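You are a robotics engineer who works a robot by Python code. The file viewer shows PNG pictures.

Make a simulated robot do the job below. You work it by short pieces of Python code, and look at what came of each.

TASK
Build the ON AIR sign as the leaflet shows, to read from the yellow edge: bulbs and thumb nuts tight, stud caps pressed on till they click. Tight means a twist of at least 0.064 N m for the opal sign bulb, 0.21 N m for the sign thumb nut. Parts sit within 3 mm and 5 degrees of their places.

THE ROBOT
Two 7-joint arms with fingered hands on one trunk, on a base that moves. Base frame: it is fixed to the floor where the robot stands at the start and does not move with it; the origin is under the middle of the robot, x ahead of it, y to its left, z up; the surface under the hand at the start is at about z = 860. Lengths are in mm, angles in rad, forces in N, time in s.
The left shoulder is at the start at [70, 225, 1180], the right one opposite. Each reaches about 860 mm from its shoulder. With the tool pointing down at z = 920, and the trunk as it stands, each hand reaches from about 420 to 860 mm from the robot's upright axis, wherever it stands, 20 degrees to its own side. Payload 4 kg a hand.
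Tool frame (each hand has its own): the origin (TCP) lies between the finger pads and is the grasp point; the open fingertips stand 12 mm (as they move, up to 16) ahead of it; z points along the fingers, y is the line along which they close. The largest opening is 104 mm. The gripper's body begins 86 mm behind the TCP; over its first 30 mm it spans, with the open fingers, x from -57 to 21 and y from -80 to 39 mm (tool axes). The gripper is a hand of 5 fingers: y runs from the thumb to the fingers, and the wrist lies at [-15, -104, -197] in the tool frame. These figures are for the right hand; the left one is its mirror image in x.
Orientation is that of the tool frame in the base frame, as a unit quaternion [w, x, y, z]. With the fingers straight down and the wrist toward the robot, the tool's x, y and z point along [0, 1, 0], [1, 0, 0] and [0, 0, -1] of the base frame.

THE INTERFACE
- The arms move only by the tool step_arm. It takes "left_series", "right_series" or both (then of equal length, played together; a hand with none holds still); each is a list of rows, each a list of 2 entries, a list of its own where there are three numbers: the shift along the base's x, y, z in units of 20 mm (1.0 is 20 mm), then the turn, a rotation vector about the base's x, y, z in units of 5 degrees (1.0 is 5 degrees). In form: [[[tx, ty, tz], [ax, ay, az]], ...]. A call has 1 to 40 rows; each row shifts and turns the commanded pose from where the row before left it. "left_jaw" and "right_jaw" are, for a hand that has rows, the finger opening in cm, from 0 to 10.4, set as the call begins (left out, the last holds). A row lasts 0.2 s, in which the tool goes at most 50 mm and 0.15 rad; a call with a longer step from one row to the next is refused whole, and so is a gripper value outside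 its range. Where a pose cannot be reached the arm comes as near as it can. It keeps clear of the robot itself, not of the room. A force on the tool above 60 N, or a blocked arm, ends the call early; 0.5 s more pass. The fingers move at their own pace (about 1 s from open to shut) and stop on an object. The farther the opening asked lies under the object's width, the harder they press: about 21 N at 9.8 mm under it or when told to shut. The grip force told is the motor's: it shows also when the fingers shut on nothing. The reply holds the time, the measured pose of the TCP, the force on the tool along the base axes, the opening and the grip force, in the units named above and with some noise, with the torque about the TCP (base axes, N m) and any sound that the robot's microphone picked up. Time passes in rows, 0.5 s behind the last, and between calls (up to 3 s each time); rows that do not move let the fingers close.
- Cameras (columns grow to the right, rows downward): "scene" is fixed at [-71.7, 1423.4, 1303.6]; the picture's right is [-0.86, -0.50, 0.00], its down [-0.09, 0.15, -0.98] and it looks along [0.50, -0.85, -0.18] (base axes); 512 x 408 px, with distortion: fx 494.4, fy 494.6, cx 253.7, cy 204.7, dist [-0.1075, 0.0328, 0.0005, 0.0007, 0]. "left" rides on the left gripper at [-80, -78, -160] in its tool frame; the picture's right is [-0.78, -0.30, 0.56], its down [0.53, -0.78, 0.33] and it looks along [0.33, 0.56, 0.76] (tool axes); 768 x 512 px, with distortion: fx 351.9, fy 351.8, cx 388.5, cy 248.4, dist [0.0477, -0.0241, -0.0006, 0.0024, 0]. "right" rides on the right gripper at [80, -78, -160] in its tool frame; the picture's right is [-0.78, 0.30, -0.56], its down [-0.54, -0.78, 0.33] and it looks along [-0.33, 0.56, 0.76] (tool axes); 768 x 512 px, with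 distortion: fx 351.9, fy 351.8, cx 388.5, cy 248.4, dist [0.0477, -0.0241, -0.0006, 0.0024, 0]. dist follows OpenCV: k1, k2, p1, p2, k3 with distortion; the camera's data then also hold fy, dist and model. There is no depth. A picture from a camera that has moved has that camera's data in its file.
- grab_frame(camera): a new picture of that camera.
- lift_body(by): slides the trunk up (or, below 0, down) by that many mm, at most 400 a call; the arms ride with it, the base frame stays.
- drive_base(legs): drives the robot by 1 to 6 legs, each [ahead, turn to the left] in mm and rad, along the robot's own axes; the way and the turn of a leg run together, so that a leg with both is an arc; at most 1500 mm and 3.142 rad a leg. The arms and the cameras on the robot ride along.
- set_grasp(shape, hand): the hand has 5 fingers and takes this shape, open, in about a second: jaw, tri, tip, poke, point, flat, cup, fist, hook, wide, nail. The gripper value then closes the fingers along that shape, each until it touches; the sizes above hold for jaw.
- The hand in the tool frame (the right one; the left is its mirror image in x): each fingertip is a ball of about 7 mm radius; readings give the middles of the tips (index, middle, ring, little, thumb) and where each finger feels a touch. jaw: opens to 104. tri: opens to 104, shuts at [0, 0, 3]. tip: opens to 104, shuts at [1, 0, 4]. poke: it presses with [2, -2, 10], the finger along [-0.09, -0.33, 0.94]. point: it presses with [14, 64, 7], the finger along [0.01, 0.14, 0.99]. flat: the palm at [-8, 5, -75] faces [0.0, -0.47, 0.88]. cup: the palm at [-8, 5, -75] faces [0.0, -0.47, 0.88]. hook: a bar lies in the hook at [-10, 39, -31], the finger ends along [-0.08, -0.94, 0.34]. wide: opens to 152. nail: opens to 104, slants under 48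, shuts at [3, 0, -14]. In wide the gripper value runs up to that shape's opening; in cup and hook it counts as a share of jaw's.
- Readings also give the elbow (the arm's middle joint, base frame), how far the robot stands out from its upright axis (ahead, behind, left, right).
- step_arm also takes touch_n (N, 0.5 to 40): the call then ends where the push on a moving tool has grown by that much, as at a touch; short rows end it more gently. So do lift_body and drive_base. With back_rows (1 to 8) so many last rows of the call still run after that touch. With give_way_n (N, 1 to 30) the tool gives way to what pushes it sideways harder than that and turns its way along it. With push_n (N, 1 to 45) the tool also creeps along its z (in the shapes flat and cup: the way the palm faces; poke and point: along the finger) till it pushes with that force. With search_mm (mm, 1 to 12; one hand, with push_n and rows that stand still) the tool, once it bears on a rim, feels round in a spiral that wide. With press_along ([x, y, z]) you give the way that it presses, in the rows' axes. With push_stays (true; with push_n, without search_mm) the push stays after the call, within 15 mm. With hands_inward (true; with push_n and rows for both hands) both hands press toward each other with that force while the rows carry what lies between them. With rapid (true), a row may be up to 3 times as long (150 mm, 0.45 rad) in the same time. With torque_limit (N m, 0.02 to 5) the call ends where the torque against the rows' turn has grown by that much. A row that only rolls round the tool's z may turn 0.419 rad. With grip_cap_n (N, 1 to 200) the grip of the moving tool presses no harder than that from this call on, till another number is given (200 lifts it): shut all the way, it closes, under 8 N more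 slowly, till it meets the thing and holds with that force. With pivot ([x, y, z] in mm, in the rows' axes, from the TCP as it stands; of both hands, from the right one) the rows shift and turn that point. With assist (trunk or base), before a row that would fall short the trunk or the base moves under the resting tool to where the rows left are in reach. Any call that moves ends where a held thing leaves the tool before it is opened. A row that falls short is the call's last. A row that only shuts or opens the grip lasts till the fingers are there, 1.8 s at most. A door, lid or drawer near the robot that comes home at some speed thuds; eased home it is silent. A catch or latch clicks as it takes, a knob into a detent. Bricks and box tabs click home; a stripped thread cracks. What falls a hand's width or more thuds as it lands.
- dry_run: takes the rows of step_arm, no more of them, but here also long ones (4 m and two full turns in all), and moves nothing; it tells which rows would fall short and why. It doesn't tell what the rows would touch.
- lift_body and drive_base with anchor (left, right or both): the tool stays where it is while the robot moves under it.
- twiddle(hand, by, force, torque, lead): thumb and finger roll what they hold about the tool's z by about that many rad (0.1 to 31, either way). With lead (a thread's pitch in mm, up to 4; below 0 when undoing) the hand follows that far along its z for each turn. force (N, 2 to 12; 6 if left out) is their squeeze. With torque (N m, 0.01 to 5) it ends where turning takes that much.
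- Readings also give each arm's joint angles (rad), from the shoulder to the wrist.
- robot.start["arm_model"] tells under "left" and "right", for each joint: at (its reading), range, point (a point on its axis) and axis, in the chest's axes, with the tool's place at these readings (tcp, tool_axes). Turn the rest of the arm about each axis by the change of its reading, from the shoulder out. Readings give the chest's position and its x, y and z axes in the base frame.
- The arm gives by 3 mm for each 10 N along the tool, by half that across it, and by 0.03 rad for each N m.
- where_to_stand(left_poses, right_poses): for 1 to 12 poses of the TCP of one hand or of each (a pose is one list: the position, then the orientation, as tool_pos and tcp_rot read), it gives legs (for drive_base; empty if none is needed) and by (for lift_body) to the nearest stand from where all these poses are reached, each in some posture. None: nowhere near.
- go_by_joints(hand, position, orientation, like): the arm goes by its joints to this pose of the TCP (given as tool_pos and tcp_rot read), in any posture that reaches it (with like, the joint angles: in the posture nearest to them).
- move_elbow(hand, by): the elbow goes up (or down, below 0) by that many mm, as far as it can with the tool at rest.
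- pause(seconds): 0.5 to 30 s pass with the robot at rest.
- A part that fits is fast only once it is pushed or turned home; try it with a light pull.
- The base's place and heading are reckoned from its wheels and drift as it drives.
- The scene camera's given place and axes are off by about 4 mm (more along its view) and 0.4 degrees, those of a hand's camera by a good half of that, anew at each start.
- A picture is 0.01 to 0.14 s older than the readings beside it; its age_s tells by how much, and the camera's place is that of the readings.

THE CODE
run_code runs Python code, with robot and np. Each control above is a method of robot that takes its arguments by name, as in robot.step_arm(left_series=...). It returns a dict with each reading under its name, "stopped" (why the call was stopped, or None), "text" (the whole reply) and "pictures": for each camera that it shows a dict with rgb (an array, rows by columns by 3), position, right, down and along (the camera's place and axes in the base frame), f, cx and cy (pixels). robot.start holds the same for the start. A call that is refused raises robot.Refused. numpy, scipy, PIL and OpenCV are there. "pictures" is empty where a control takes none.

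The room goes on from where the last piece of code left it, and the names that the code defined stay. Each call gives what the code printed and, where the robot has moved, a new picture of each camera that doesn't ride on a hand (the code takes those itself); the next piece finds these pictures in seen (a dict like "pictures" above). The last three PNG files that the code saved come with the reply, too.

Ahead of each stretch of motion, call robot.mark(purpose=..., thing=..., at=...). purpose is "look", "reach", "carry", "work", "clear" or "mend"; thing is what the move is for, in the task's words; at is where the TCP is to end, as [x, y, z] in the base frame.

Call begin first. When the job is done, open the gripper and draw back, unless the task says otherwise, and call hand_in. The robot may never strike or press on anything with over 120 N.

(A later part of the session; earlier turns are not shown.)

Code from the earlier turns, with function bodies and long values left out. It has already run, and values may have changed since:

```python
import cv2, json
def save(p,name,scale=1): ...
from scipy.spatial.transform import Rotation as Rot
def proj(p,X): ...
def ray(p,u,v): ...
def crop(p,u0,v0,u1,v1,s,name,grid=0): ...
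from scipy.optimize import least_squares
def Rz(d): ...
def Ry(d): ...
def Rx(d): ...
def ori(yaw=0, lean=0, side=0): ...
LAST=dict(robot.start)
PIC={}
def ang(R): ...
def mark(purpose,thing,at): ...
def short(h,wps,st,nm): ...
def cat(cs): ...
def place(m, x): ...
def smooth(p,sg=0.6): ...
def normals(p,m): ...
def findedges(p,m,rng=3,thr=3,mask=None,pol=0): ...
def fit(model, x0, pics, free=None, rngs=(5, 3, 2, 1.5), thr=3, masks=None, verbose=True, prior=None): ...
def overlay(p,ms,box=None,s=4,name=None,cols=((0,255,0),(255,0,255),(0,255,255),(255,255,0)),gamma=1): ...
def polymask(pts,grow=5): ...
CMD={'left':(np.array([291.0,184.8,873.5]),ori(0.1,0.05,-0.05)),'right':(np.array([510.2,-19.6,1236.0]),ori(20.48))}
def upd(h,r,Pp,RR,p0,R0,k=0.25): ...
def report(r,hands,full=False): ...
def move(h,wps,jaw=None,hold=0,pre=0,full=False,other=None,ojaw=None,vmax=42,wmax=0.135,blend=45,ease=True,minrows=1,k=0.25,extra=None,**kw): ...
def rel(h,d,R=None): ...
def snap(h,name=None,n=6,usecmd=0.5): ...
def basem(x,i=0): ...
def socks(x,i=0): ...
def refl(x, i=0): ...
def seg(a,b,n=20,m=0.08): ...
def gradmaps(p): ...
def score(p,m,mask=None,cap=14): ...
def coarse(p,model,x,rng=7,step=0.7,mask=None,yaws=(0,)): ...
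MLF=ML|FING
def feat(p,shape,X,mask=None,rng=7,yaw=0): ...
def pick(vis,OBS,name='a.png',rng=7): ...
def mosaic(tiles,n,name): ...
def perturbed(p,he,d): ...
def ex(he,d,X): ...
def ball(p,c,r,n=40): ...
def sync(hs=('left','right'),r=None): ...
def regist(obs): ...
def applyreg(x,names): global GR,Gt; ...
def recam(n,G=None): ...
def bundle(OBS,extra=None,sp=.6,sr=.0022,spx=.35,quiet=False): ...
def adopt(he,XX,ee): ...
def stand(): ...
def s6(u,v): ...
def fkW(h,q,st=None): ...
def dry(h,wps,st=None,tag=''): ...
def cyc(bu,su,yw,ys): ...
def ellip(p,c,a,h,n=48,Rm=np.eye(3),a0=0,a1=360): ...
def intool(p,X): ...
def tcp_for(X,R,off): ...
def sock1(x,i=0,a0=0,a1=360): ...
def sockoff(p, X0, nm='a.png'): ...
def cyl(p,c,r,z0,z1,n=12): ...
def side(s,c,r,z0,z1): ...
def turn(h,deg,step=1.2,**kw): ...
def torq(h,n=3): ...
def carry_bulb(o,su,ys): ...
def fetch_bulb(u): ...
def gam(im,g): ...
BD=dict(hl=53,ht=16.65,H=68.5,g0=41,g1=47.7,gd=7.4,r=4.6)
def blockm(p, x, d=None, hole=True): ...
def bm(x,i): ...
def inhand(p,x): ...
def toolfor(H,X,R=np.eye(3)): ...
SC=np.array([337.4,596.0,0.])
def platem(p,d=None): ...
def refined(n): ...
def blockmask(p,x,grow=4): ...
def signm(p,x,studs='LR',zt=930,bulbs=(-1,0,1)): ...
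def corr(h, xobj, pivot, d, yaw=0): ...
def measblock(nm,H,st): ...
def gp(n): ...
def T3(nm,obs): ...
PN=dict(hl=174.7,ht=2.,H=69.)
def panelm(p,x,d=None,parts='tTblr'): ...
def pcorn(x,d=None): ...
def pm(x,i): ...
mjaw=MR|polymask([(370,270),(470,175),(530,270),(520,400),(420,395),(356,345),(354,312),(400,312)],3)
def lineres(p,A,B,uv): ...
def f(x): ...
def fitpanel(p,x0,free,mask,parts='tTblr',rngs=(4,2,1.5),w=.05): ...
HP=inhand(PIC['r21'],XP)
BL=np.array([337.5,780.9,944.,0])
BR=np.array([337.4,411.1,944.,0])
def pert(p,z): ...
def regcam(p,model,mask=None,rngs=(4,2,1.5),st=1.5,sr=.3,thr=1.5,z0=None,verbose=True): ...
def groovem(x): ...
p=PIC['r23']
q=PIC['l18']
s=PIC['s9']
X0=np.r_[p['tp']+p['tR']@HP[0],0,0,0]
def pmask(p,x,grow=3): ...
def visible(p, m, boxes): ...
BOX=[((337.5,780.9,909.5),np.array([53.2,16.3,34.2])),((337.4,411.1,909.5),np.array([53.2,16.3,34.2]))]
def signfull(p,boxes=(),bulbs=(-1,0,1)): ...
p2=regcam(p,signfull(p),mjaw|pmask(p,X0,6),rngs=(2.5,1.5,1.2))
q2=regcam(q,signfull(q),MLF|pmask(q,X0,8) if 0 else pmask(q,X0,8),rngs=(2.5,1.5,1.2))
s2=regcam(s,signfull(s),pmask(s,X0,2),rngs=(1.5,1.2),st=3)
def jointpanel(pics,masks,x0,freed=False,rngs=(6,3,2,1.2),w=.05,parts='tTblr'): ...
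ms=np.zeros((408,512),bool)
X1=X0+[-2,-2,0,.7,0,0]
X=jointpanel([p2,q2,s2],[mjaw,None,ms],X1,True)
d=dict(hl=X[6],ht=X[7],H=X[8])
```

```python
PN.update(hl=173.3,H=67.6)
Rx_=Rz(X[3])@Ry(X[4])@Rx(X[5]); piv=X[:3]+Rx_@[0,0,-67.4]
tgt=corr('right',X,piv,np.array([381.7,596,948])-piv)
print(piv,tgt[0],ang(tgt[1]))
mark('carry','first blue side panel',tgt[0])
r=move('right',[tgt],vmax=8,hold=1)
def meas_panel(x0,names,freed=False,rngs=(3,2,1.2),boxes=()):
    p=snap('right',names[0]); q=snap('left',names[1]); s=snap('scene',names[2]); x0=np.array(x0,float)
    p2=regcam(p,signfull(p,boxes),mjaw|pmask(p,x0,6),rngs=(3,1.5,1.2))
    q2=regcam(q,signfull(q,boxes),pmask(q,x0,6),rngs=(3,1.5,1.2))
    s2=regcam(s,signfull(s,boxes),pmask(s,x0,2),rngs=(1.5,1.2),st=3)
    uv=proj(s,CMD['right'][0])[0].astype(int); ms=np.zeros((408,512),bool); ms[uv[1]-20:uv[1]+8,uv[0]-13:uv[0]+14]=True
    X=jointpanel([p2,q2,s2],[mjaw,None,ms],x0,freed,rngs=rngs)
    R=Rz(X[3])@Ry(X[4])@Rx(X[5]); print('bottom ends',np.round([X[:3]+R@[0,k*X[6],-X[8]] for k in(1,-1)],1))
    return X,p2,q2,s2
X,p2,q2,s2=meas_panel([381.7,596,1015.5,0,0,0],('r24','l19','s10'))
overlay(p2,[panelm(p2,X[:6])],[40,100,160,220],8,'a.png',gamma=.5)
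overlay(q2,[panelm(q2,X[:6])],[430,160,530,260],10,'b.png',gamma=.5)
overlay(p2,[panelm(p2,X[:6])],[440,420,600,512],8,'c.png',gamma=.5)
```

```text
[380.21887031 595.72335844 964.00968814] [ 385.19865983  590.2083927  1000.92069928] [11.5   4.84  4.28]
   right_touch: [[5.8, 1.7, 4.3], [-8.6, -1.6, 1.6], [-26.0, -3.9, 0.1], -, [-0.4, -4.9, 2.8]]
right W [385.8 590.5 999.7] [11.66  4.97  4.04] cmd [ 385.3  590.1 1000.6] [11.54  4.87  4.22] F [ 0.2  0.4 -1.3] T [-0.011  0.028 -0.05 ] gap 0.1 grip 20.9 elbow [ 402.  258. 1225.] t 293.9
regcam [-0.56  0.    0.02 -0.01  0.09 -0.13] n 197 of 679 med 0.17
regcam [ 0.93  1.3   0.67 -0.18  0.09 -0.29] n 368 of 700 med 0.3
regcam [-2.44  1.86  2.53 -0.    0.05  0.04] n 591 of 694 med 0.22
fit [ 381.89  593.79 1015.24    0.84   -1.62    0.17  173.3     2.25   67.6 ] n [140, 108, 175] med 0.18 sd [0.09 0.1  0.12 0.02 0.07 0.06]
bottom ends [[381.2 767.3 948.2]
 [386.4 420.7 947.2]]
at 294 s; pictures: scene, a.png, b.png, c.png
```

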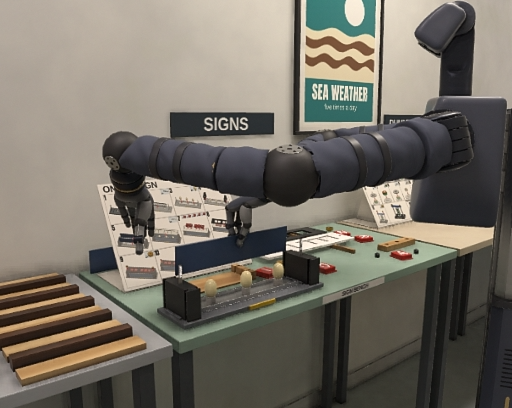

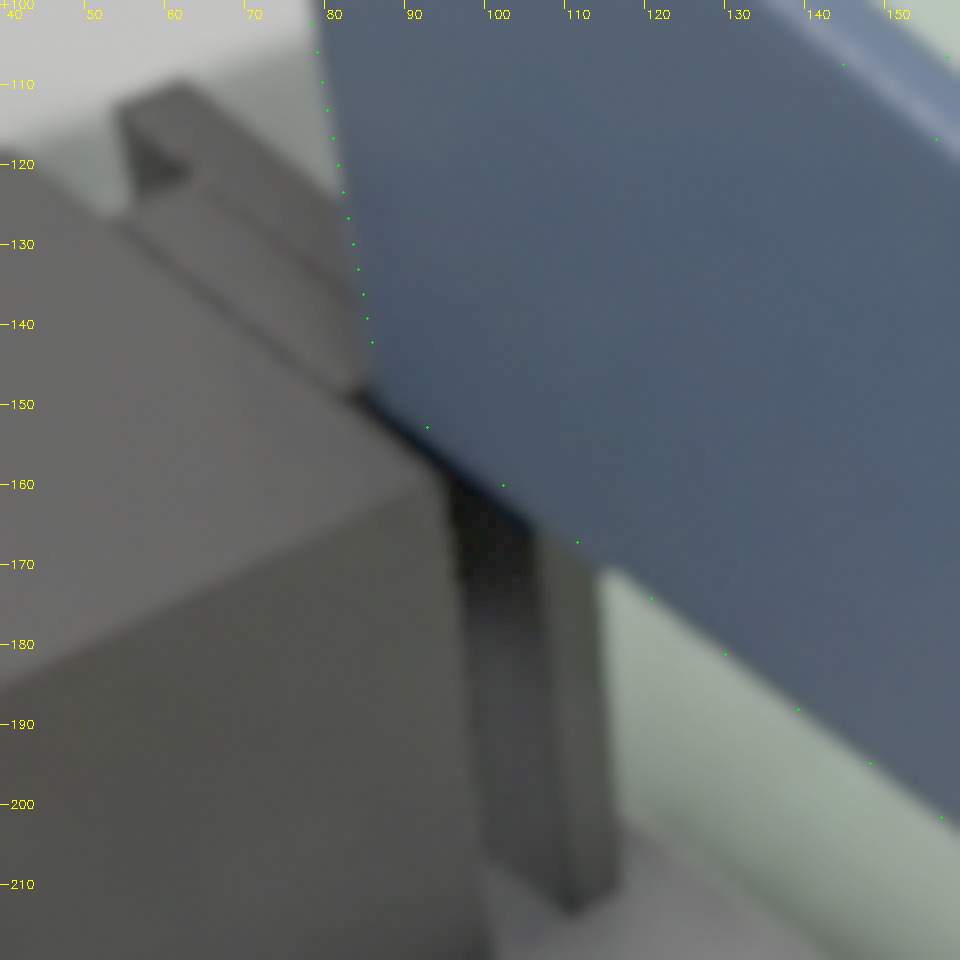

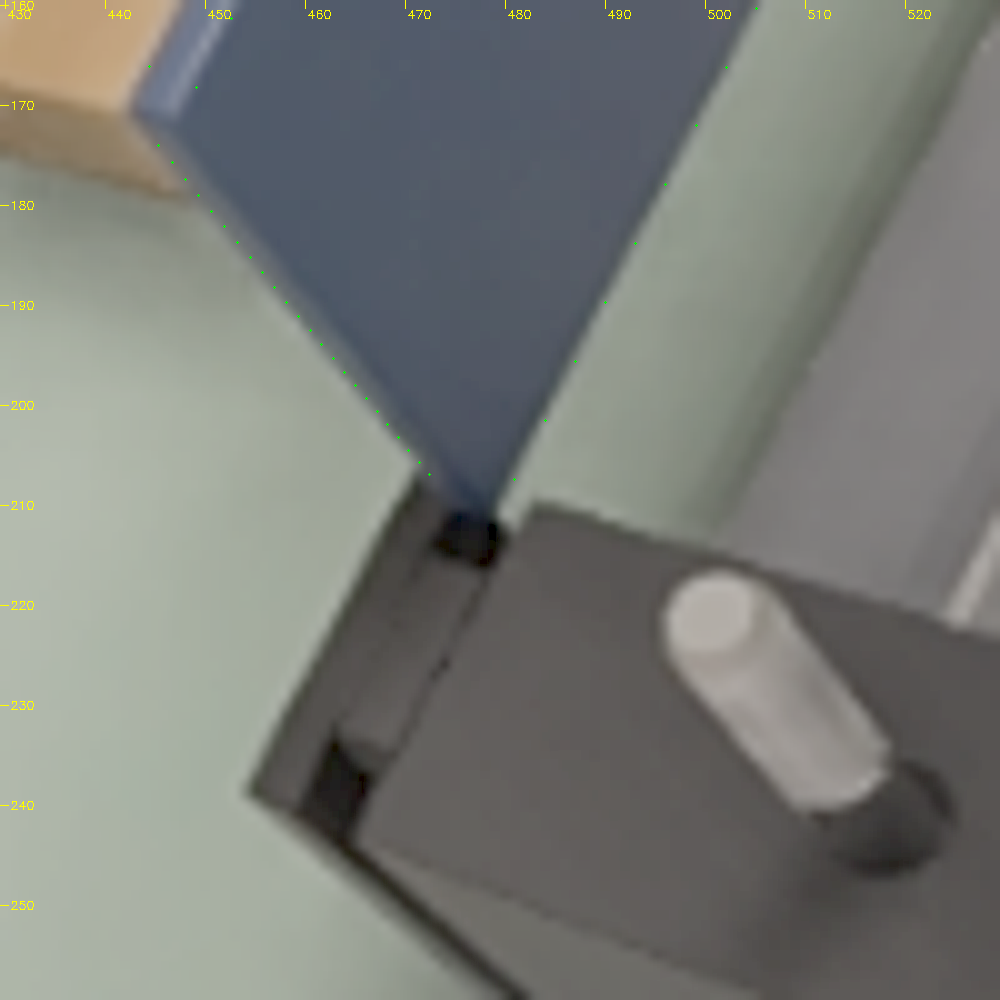

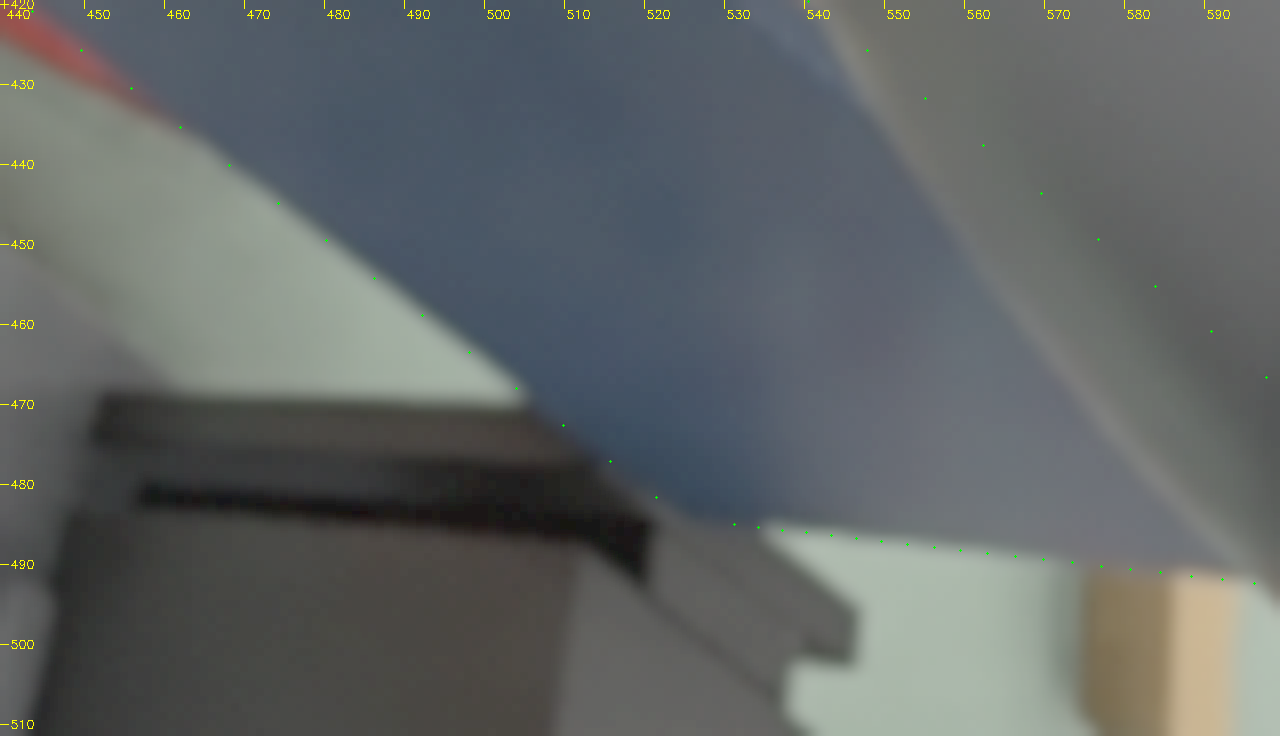

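```python
def pfix(X,v,zb,vmax=6,u=596):
    R=Rz(X[3])@Ry(X[4])@Rx(X[5]); piv=X[:3]+R@[0,0,-PN['H']]
    dR=Rx(-X[5])@Rz(-X[3]); P_,R_=CMD['right']
    return piv+dR@(P_-piv)+(np.array([v,u,zb])-piv),dR@R_
tgt=pfix(X,381.7,946.5)
mark('carry','first blue side panel',tgt[0])
r=move('right',[tgt],vmax=4,hold=1,minrows=2)
X,p2,q2,s2=meas_panel([380,596,1014,0,-1.6,0],('r24','l19','s10'))
overlay(p2,[panelm(p2,X[:6])],[40,100,160,220],8,'a.png',gamma=.5)
overlay(q2,[panelm(q2,X[:6])],[430,160,530,260],10,'b.png',gamma=.5)
overlay(p2,[panelm(p2,X[:6])],[440,420,600,512],8,'c.png',gamma=.5)
```

```text
right_touch: [[4.6, 1.2, 3.7], [-9.3, -0.7, 1.6], [-26.1, -3.8, 0.2], -, [-0.8, -5.5, 2.8]]
right W [384.  593.3 999.8] [10.77  4.98  4.1 ] cmd [383.2 592.5 999.6] [10.71  4.88  4.06] F [ 0.   0.5 -1.1] T [ 0.013 -0.006 -0.01 ] gap 0.1 grip 21.1 elbow [ 398.  262. 1223.] t 294.6
regcam [-0.61 -0.38 -0.97 -0.02  0.13 -0.03] n 210 of 679 med 0.2
regcam [ 1.24  1.22  0.73 -0.18  0.15 -0.32] n 373 of 700 med 0.26
regcam [-2.45  1.85  2.53 -0.    0.05  0.04] n 587 of 694 med 0.23
fit [ 379.81  596.7  1014.72    0.02   -1.66    0.13  173.3     2.25   67.6 ] n [140, 108, 177] med 0.2 sd [0.12 0.09 0.15 0.03 0.07 0.06]
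bottom ends [[381.7 770.2 947.5]
 [381.9 423.6 946.8]]
at 295 s; pictures: scene, a.png, b.png, c.png
```

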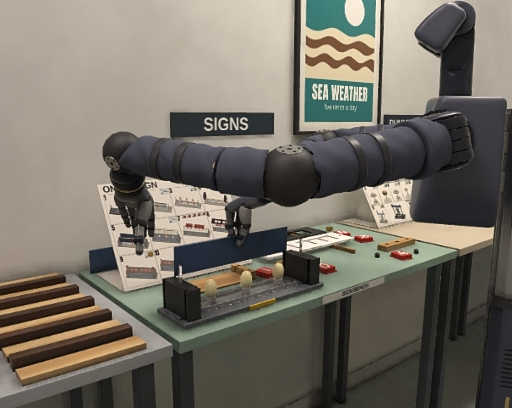

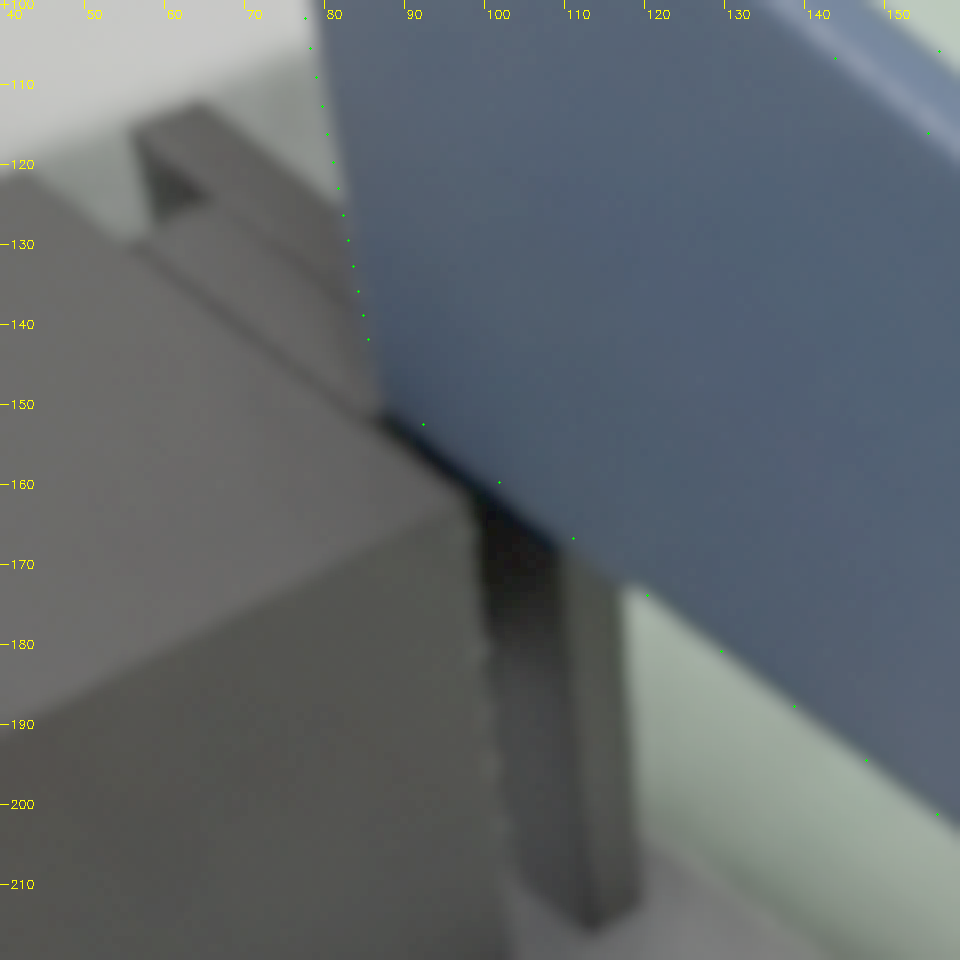

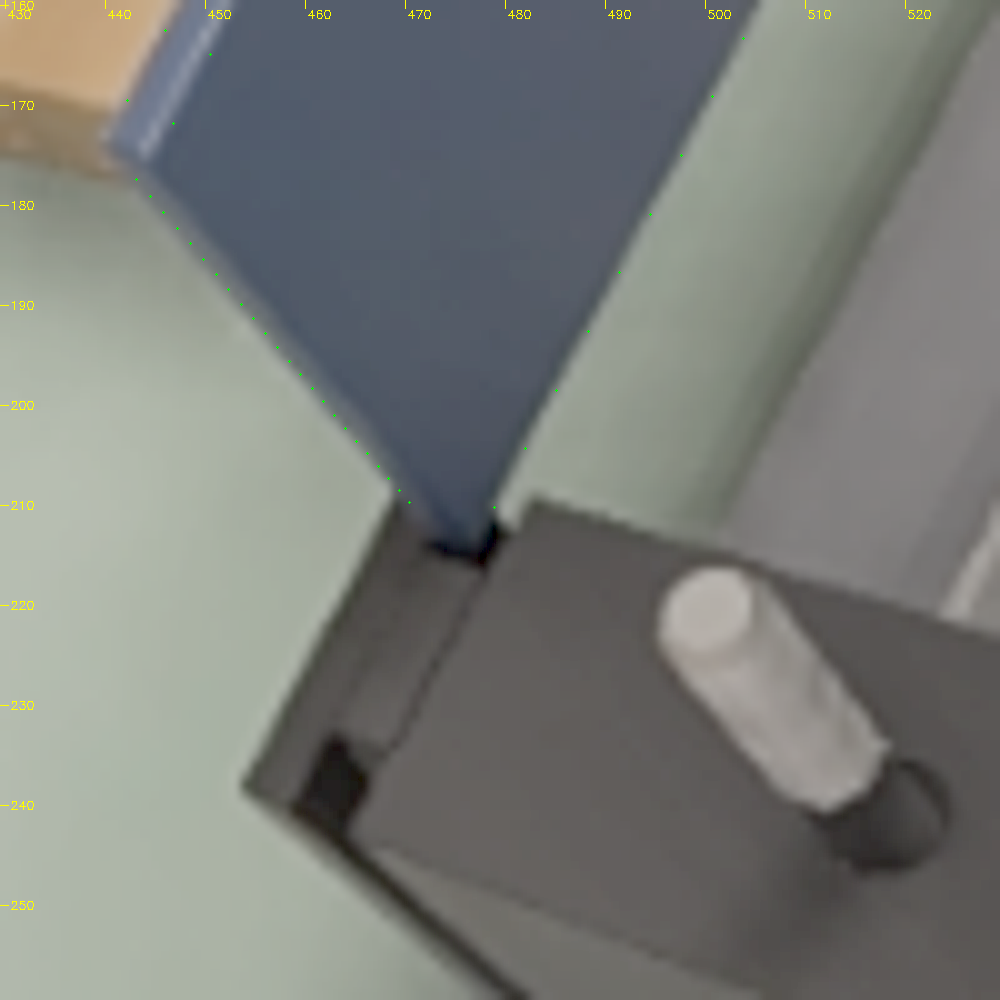

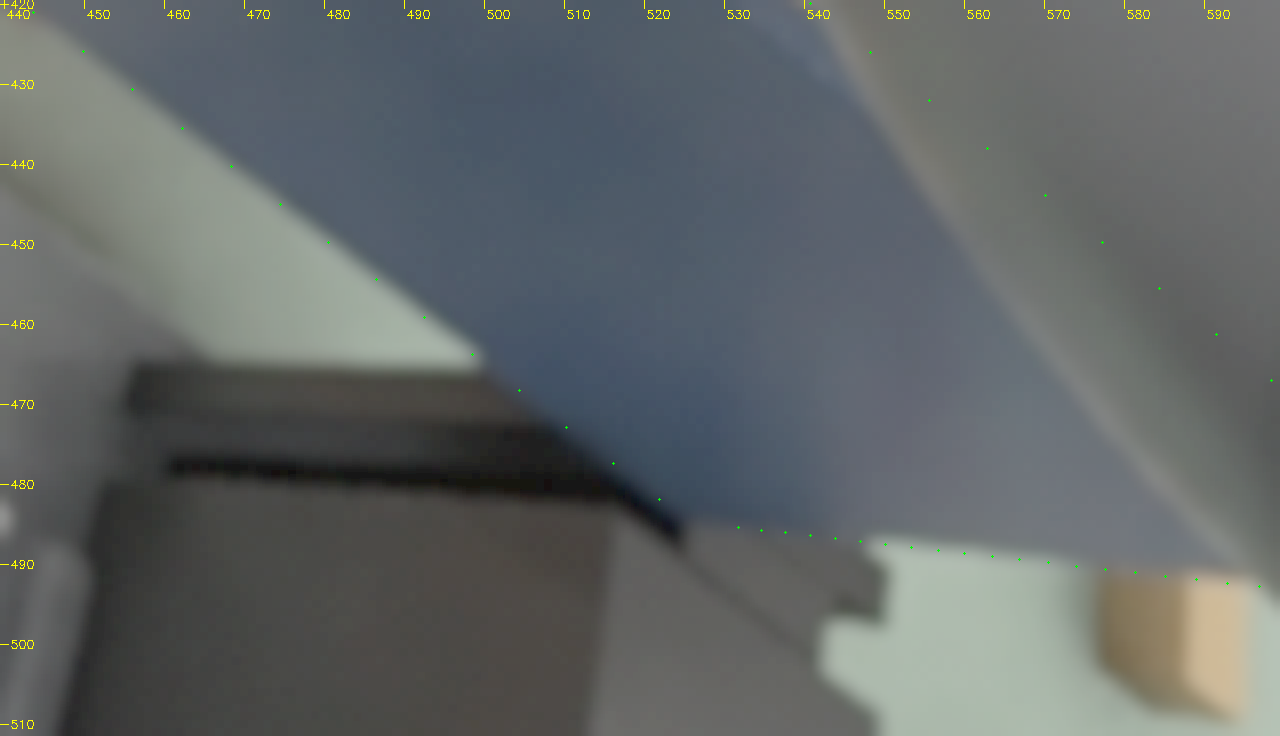

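```python
P_,R_=CMD['right']
wps=[(P_+[0,-.7,-2],R_),(P_+[0.2,-.7,-14],R_),(P_+[1.6,-.7,-75],R_)]
mark('carry','first blue side panel',wps[-1][0])
r=move('right',wps,vmax=4,blend=1,ease=False,touch_n=4)
p=snap('right','r25'); s=snap('scene','s11')
save(p,'a.png',2); crop(s,150,210,330,335,6,'b.png');
```

```text
right_touch: [[4.8, 2.2, 4.5], [-11.3, -1.1, 2.7], [-27.5, -4.2, -0.9], -, [-2.1, -5.0, 2.8]]
   stopped in row 19 (right hand): the force on the tool changed by as much as was asked; the commanded pose now lies on the row's line, as far along as the tool got
right W [386.4 593.7 928.5] [10.71  4.97  4.18] cmd [385.1 592.1 928. ] [10.71  4.9   4.09] F [-0.4 -0.1 -1.7] T [ 0.004 -0.009 -0.05 ] gap 0.1 grip 21.1 elbow [ 388.  255. 1161.] t 299.1
at 299 s; pictures: scene, a.png, b.png
```

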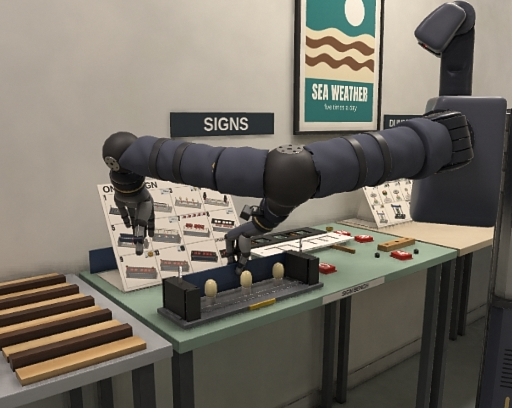

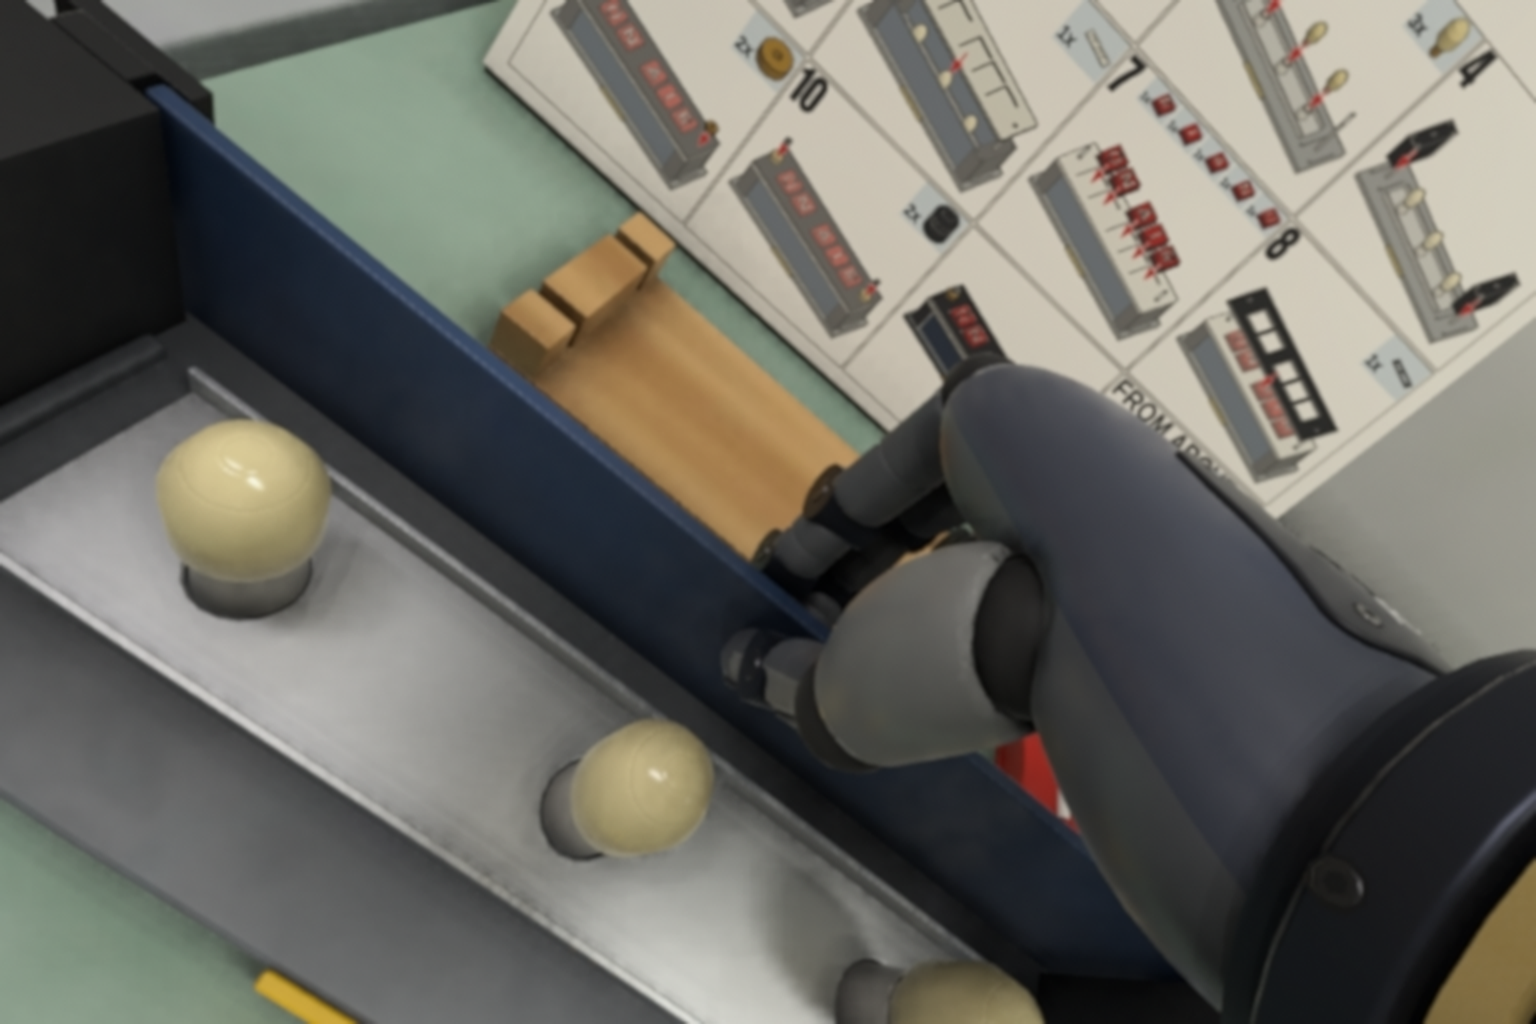

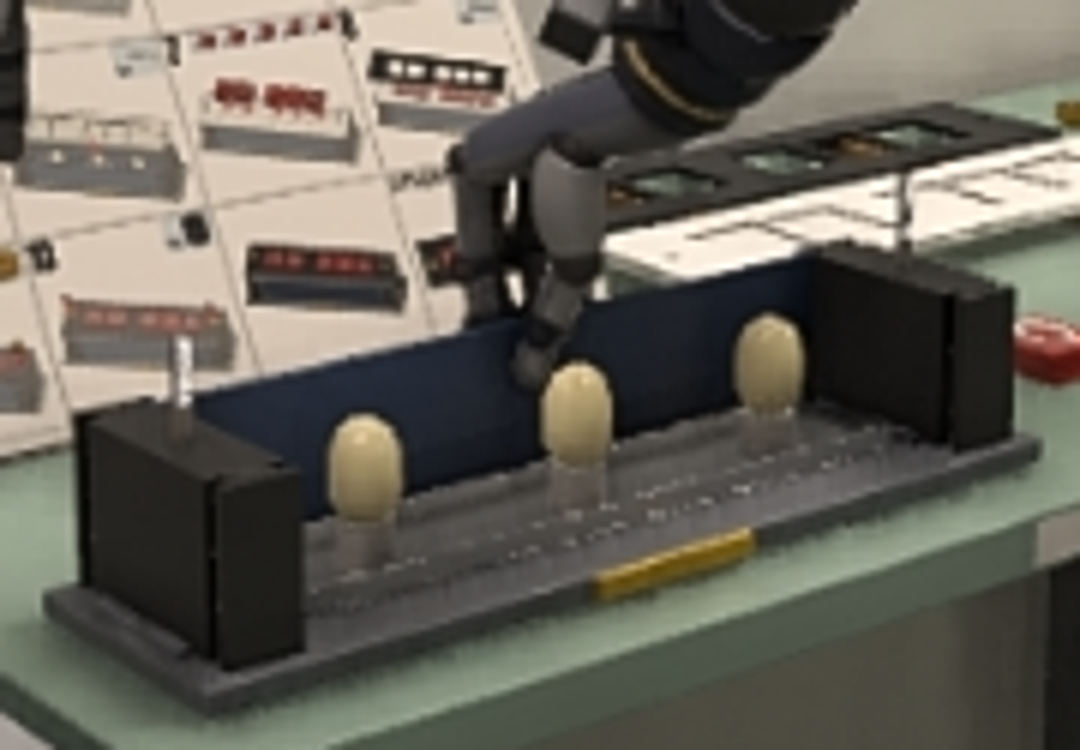

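```python
st0=stand(); print(st0)
qR=np.array(LAST['right_joint_pos']) if 'right_joint_pos' in LAST else None
print([k for k in LAST if k.startswith('right')])
for dz in (-100,-140):
  st=(st0[0],st0[1],st0[2],st0[3]+dz)
  for sd,yw in ((65,0),(65,-4),(70,0)):
    Rs=ori(yw,0,sd)
    wps=[((420,520,1040+dz+100),ori(8,3,20)),((600,330,1000),Rs),((775,390,940),Rs),((783,487,915),Rs),((781,300,915),Rs),((781,128,915),Rs),((781,200,915),ori(0,3,30)),((781,285,913),ori(0,5,0)),((770,200,1000),ori(0,5,0)),((600,180,1040),ori(0,0,0)),((440,380,1060),ori(0)),((293,560,1060),ori(0)),((293,596,928),ori(0))]
    dry('right',wps,st,tag=f'{dz} {sd} {yw}')
```

```text
(np.float64(-37.01251794172401), np.float64(237.22455854135885), np.float64(27.907195108733266), np.float64(1261.9999999999998))
['right_tool_pos', 'right_tcp_rot', 'right_contact_force', 'right_ft_torque', 'right_finger_gap', 'right_gripper_force', 'right_shape', 'right_fingertips', 'right_joint angles', 'right_elbow', 'right_mean force', "right joints allow a turn about the tool's z of", 'right_touch']
-100 65 0 right every row is in reach
-100 65 -4 right right: row 7, 8, 9, 10, 11, 12, 13 (row 7: joint 3, 5 at its end ; short by 25.0 mm and 0.227 rad; another posture of the arm reaches the last pose
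-100 70 0 right right: row 7, 8, 9, 10, 11, 12 (row 7: joint 3, 5 at its end ; short by 21.0 mm and 0.209 rad; another posture of the arm reaches the last pose
-140 65 0 right every row is in reach
-140 65 -4 right every row is in reach
-140 70 0 right every row is in reach
at 299 s; pictures: scene
```

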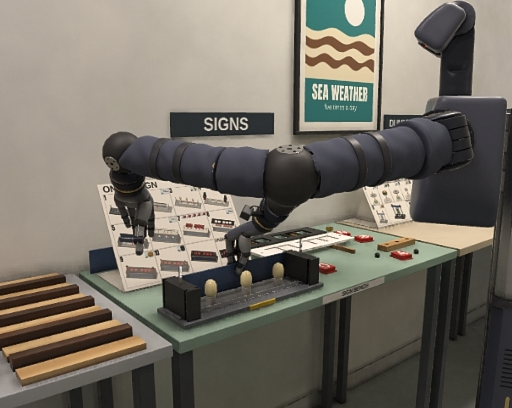

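```python
print([ (k,LAST[k]) for k in LAST if 'stands' in k or 'trunk' in k])
P_,R_=CMD['right']
Rs=ori(0,0,66)
mark('clear','first blue side panel',(560,330,1130))
wps=[(P_+[0,0,45],R_),((420,520,1060),ori(8,3,15)),((560,330,1130),ori(2,0,50))]
if dry('right',wps):
    r=move('right',wps,jaw=16,pre=2,vmax=35)
    mark('reach','second blue side panel',(560,330,990))
    r=robot.set_grasp(shape='tip',hand='right'); report(r,['right'])
    r=robot.lift_body(by=-140,anchor='left'); report(r,['right','left']); sync(('right','left'),r)
    print(stand())
    q=snap('left','l20'); p=snap('right','r26'); save(q,'a.png',2); save(p,'b.png',2)
```

```text
[('trunk travel left (down, up)', [-757.0, 183.0]), ('stands out', [702.0, 270.0, 549.0, 308.0])]
 right every row is in reach
right W [ 560.2  329.9 1128.4] [ 2.16 -0.07 49.73] cmd [ 559.8  329.9 1129.4] [ 2.04 -0.02 49.93] F [1.  0.3 0.1] T [-0.007  0.019 -0.01 ] gap 16.9 grip 0.1 elbow [ 385. -137. 1222.] t 304.2
right W [ 560.4  329.6 1128.3] [ 2.15 -0.05 49.7 ] cmd [ 559.8  329.9 1129.4] [ 2.04 -0.02 49.93] F [-0.1 -0.  -0.5] T [-0.002 -0.022  0.02 ] gap 97.1 grip 0.1 elbow [ 384. -136. 1226.] t 305.1
right W [560.2 329.1 990.1] [ 2.23  0.01 49.89] cmd [ 559.8  329.9 1129.4] [ 2.04 -0.02 49.93] F [ 0.6 -0.5 -1.3] T [-0.032 -0.001 -0.01 ] gap 97.1 grip 0.1 elbow [ 382. -136. 1085.] t 308.1
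left W [ 336.   865.6 1048.4] [-34.76   0.29  -0.29] cmd [ 335.1  864.8 1049.7] [-34.93   0.08  -0.09] F [ 0.4 -0.1  0.5] T [-0.016  0.015  0.01 ] gap 125.7 grip 0.0 elbow [  11.  785. 1139.] t 308.1
(np.float64(-36.83750111401481), np.float64(236.75618997920014), np.float64(27.912876840706875), np.float64(1122.5999999999997))
at 310 s; pictures: scene, a.png, b.png
```

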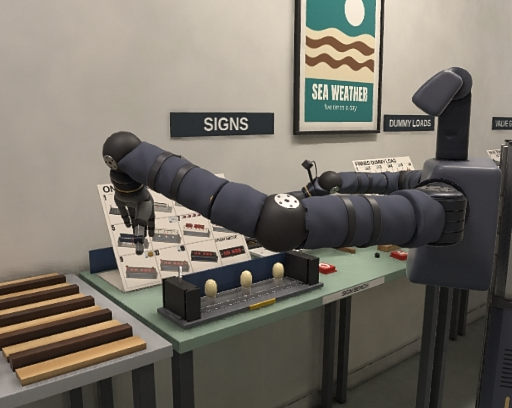

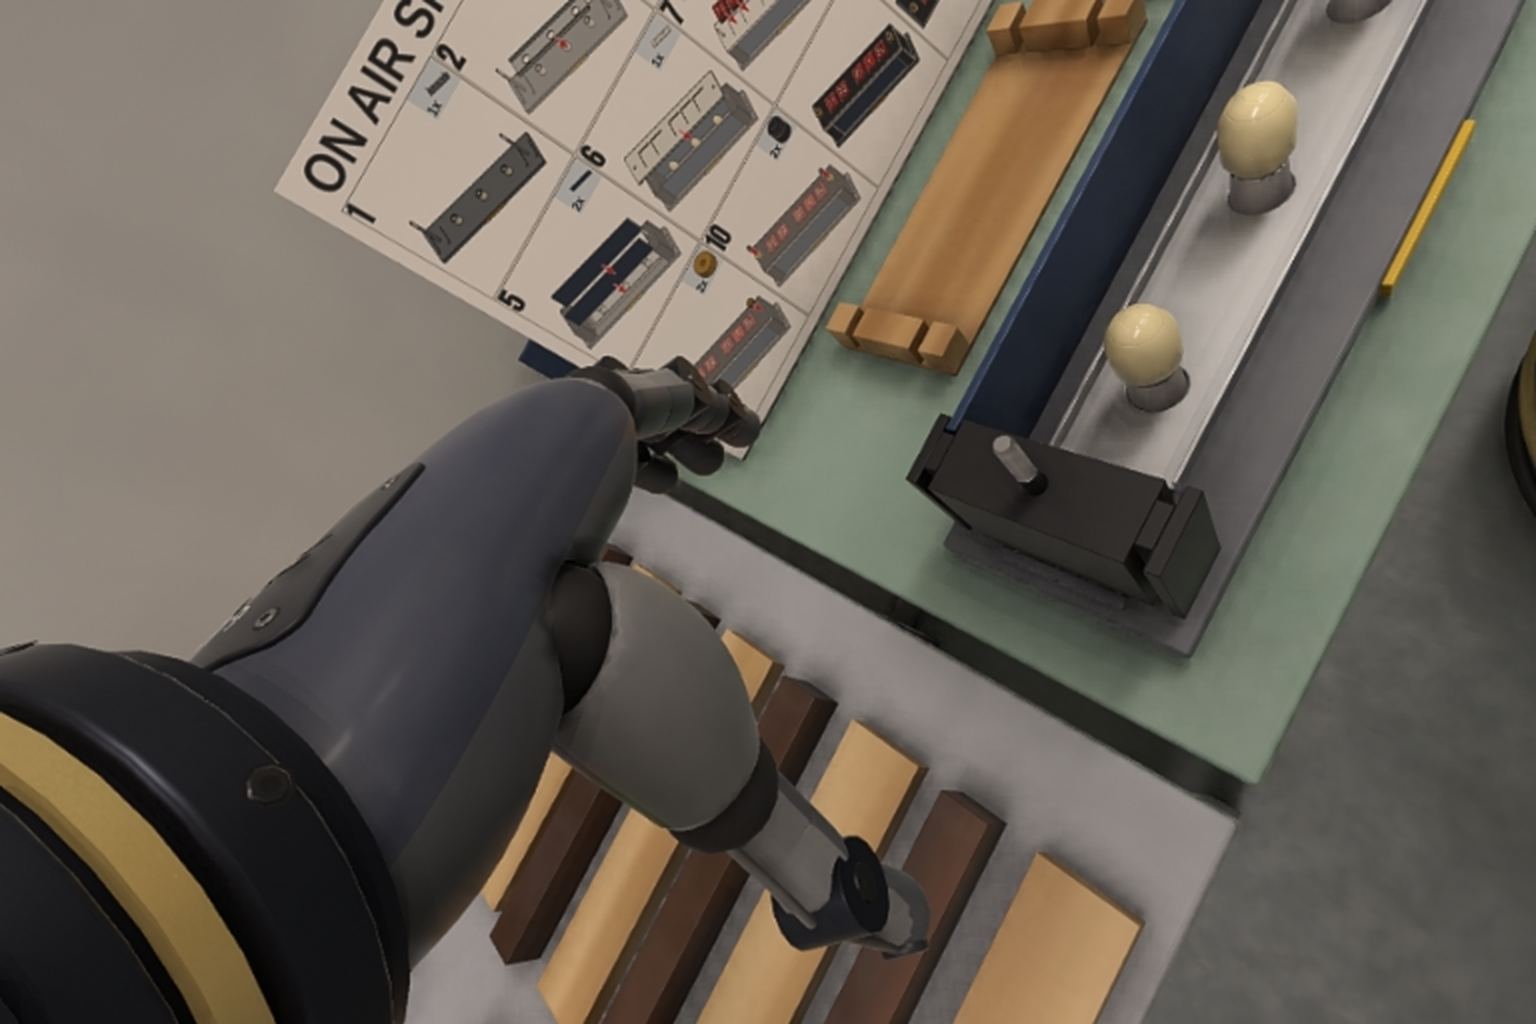

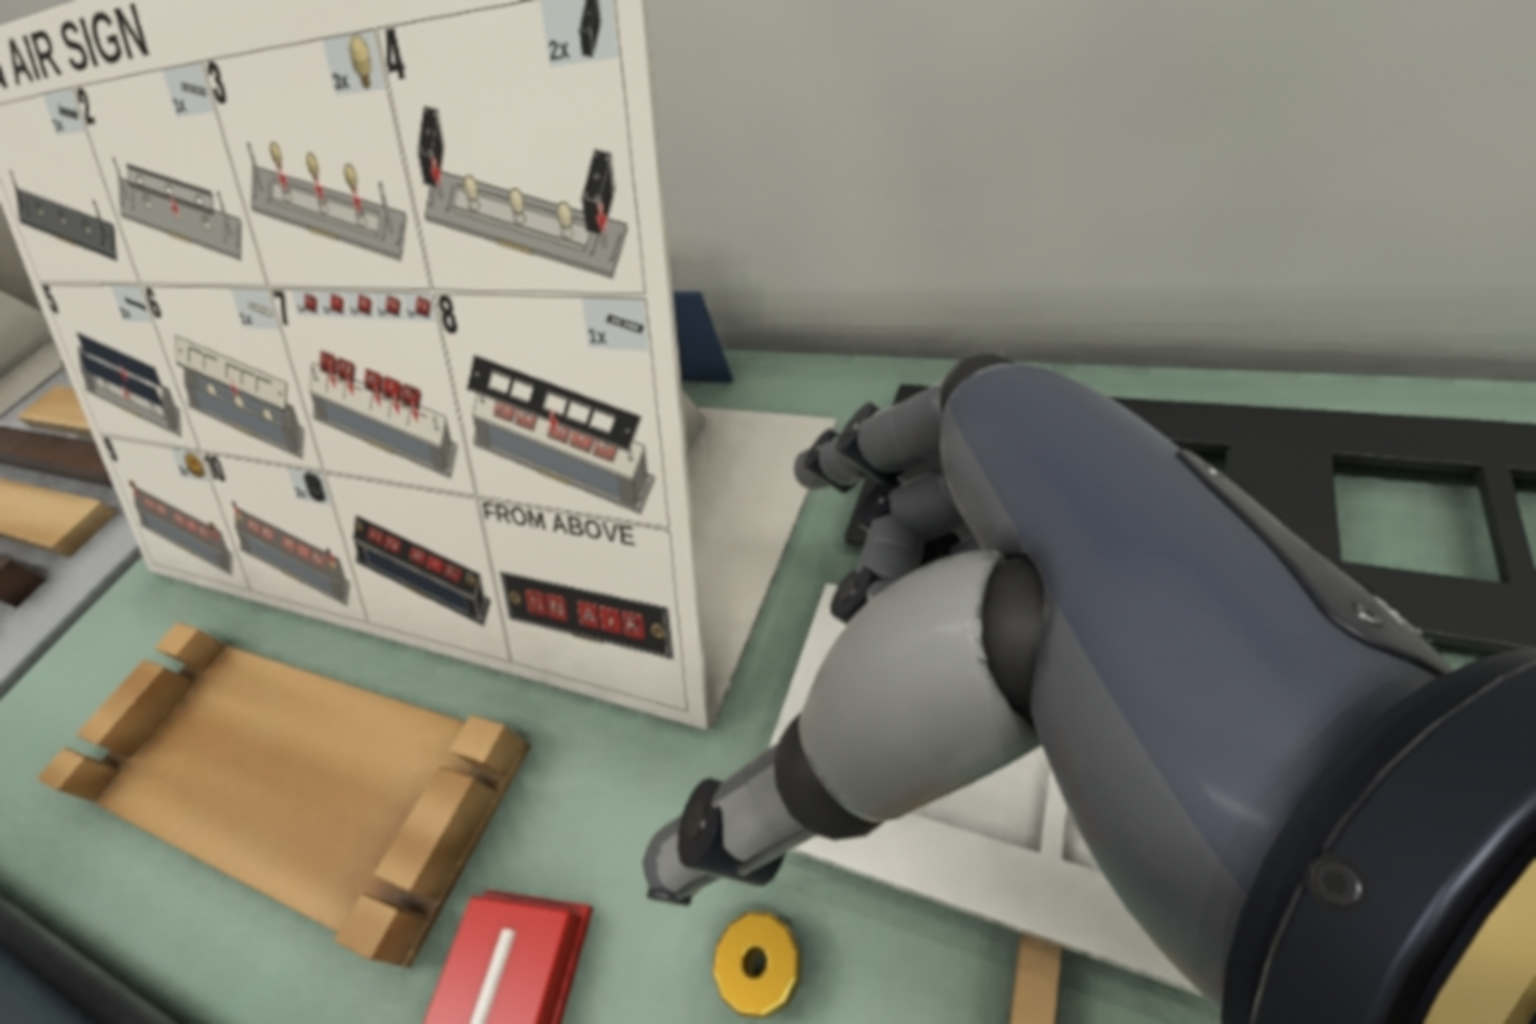

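```python
print(LAST['right_fingertips'])
Rs=ori(0,0,66)
wps=[((690,350,965),ori(1,0,62)),((770,415,932),Rs)]
if dry('right',wps):
    mark('reach','second blue side panel',wps[-1][0])
    r=move('right',wps,jaw=20,vmax=32,hold=1,touch_n=None) if 0 else move('right',wps,jaw=20,vmax=32,hold=1)
    print(LAST['right_fingertips'],LAST['right_joint angles'])
    p=snap('right','r27'); XP2=np.array([785.5,646,927.8,0,0,0])
    overlay(p,[panelm(p,XP2),cat([seg((831,300,860),(831,800,860),40),seg((815,300,860),(815,800,860),40)])],[0,0,768,512],2,'a.png',gamma=.7)
```

```text
[[0.1, 57.0, 3.7], [-9.4, -3.8, -47.7], [-25.2, -8.0, -55.4], [-35.9, -8.1, -61.6], [-0.2, -59.0, 1.6]]
 right every row is in reach
right W [770.4 413.8 932.1] [-0.07 -0.3  65.94] cmd [770.2 414.7 931.9] [-0.02 -0.07 65.98] F [-0.1 -0.3  0.6] T [ 0.007 -0.019  0.02 ] gap 18.1 grip 0.0 elbow [ 446.   13. 1047.] t 315.4
[[0.9, 16.0, 4.0], [-9.4, -3.8, -47.7], [-25.2, -8.0, -55.4], [-37.2, -7.7, -62.2], [-0.2, -18.0, 2.3]] [1.271, 0.705, -1.412, 1.061, -1.517, 0.195, -2.079]
at 315 s; pictures: scene, a.png
```

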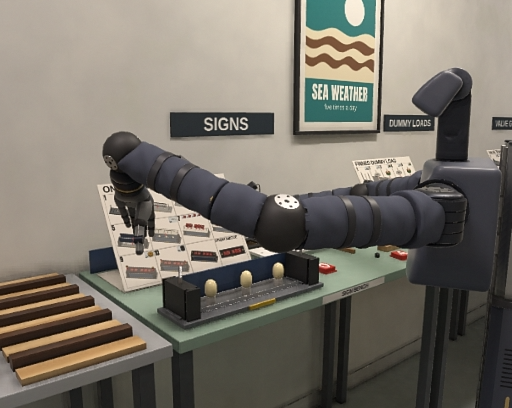

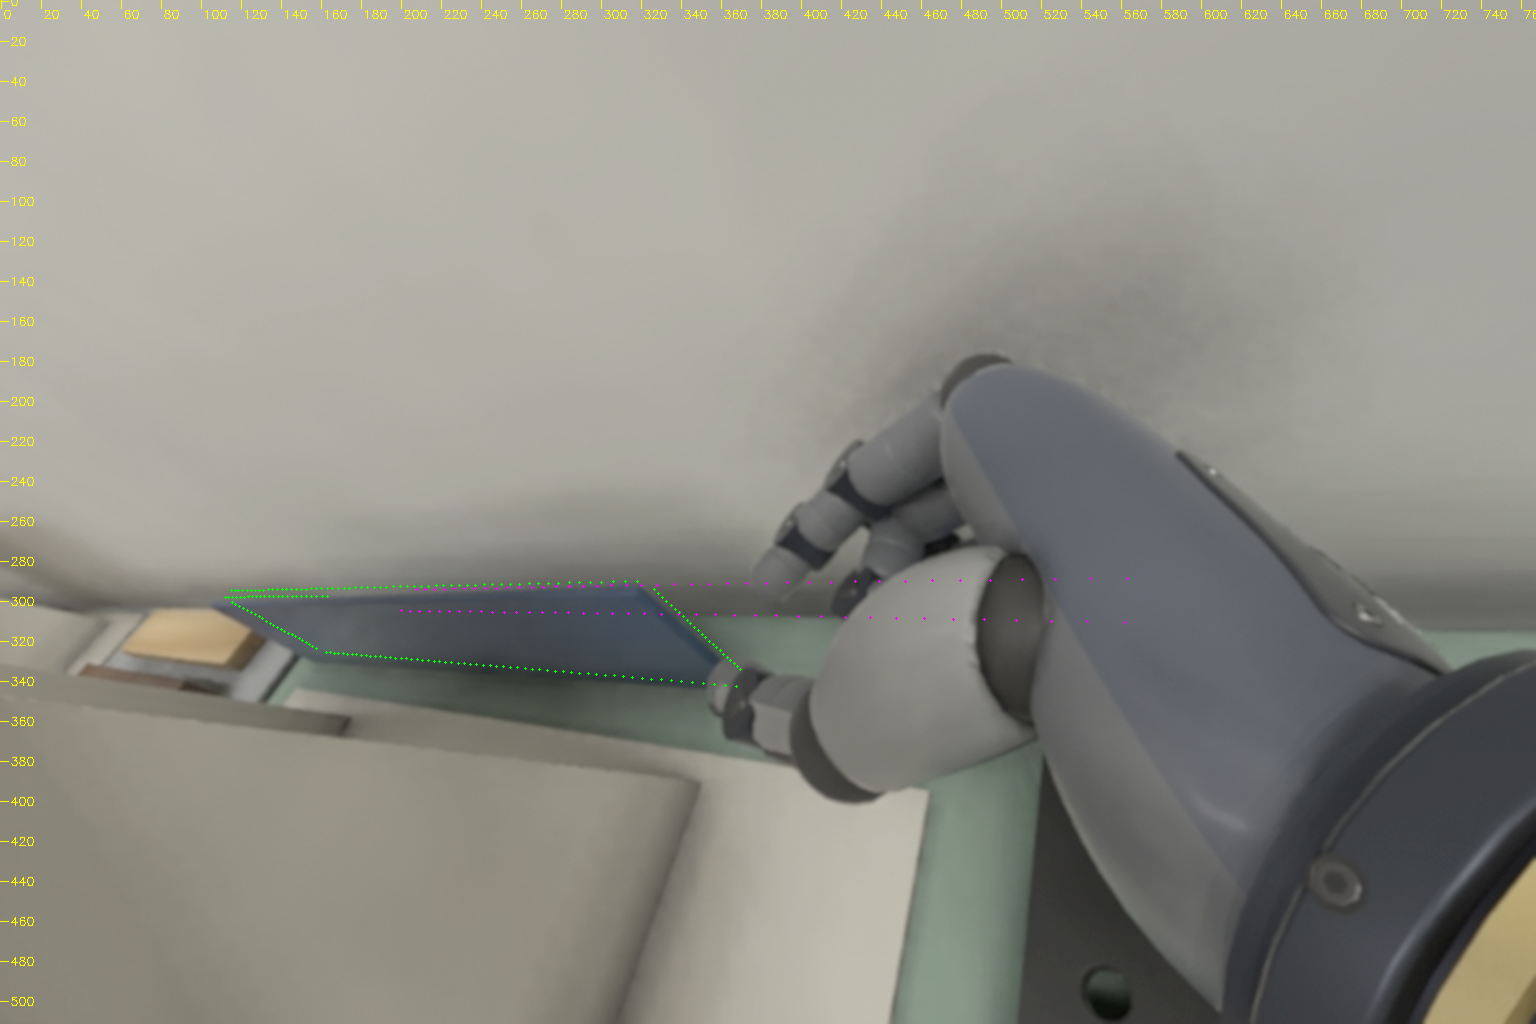

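```python
mt=polymask([(350,320),(385,270),(440,210),(470,170),(520,175),(768,330),(768,512),(610,512),(515,370),(430,405),(355,360)],4)
def pm2(p,x):
    d=PN;hl,ht,H=d['hl'],d['ht'],d['H']
    return place(cat([seg((ht,-hl,0),(ht,hl,0),50,.01),seg((-ht,-hl,-H),(-ht,hl,-H),50,.01),seg((ht,-hl,0),(ht,-hl,-H),24),seg((-ht,hl,0),(-ht,hl,-H),16)]),x)
x0=np.array([783.5,648,927.6,.3,0,0])
XP2=fit(lambda x,i:pm2(p,x),x0,[p],free=[0,1,3],masks=[mt],rngs=(5,3,2,1.5),thr=1.5,prior=lambda x:(x-x0)*.1)
print(np.round(pcorn(XP2),1))
overlay(p,[pm2(p,XP2)],[90,260,400,370],5,'a.png',gamma=.7)
for nm,uv in dict(knuckle=(490,177),pip=(428,220)).items():
    print(nm,[np.round(intool(p,p['position']+ray(p,*uv)*t),1) for t in (130,150,170)])
```

```text
fit [781.05 646.79 927.6    0.81   0.     0.  ] n [105] med 0.12 sd [0.07 0.36 0.05]
[[780.8 820.1 927.6]
 [776.3 820.  927.6]
 [776.3 820.  860. ]
 [781.3 473.5 860. ]
 [781.3 473.5 927.6]
 [785.8 473.5 927.6]]
knuckle [array([ 24. ,  19.9, -91.4]), array([ 15.5,  34.9, -81.3]), array([  7.1,  50. , -71.2])]
pip [array([ 30.3,   6. , -70.5]), array([ 22.8,  18.9, -57.2]), array([ 15.3,  31.8, -43.8])]
at 315 s; pictures: a.png
```

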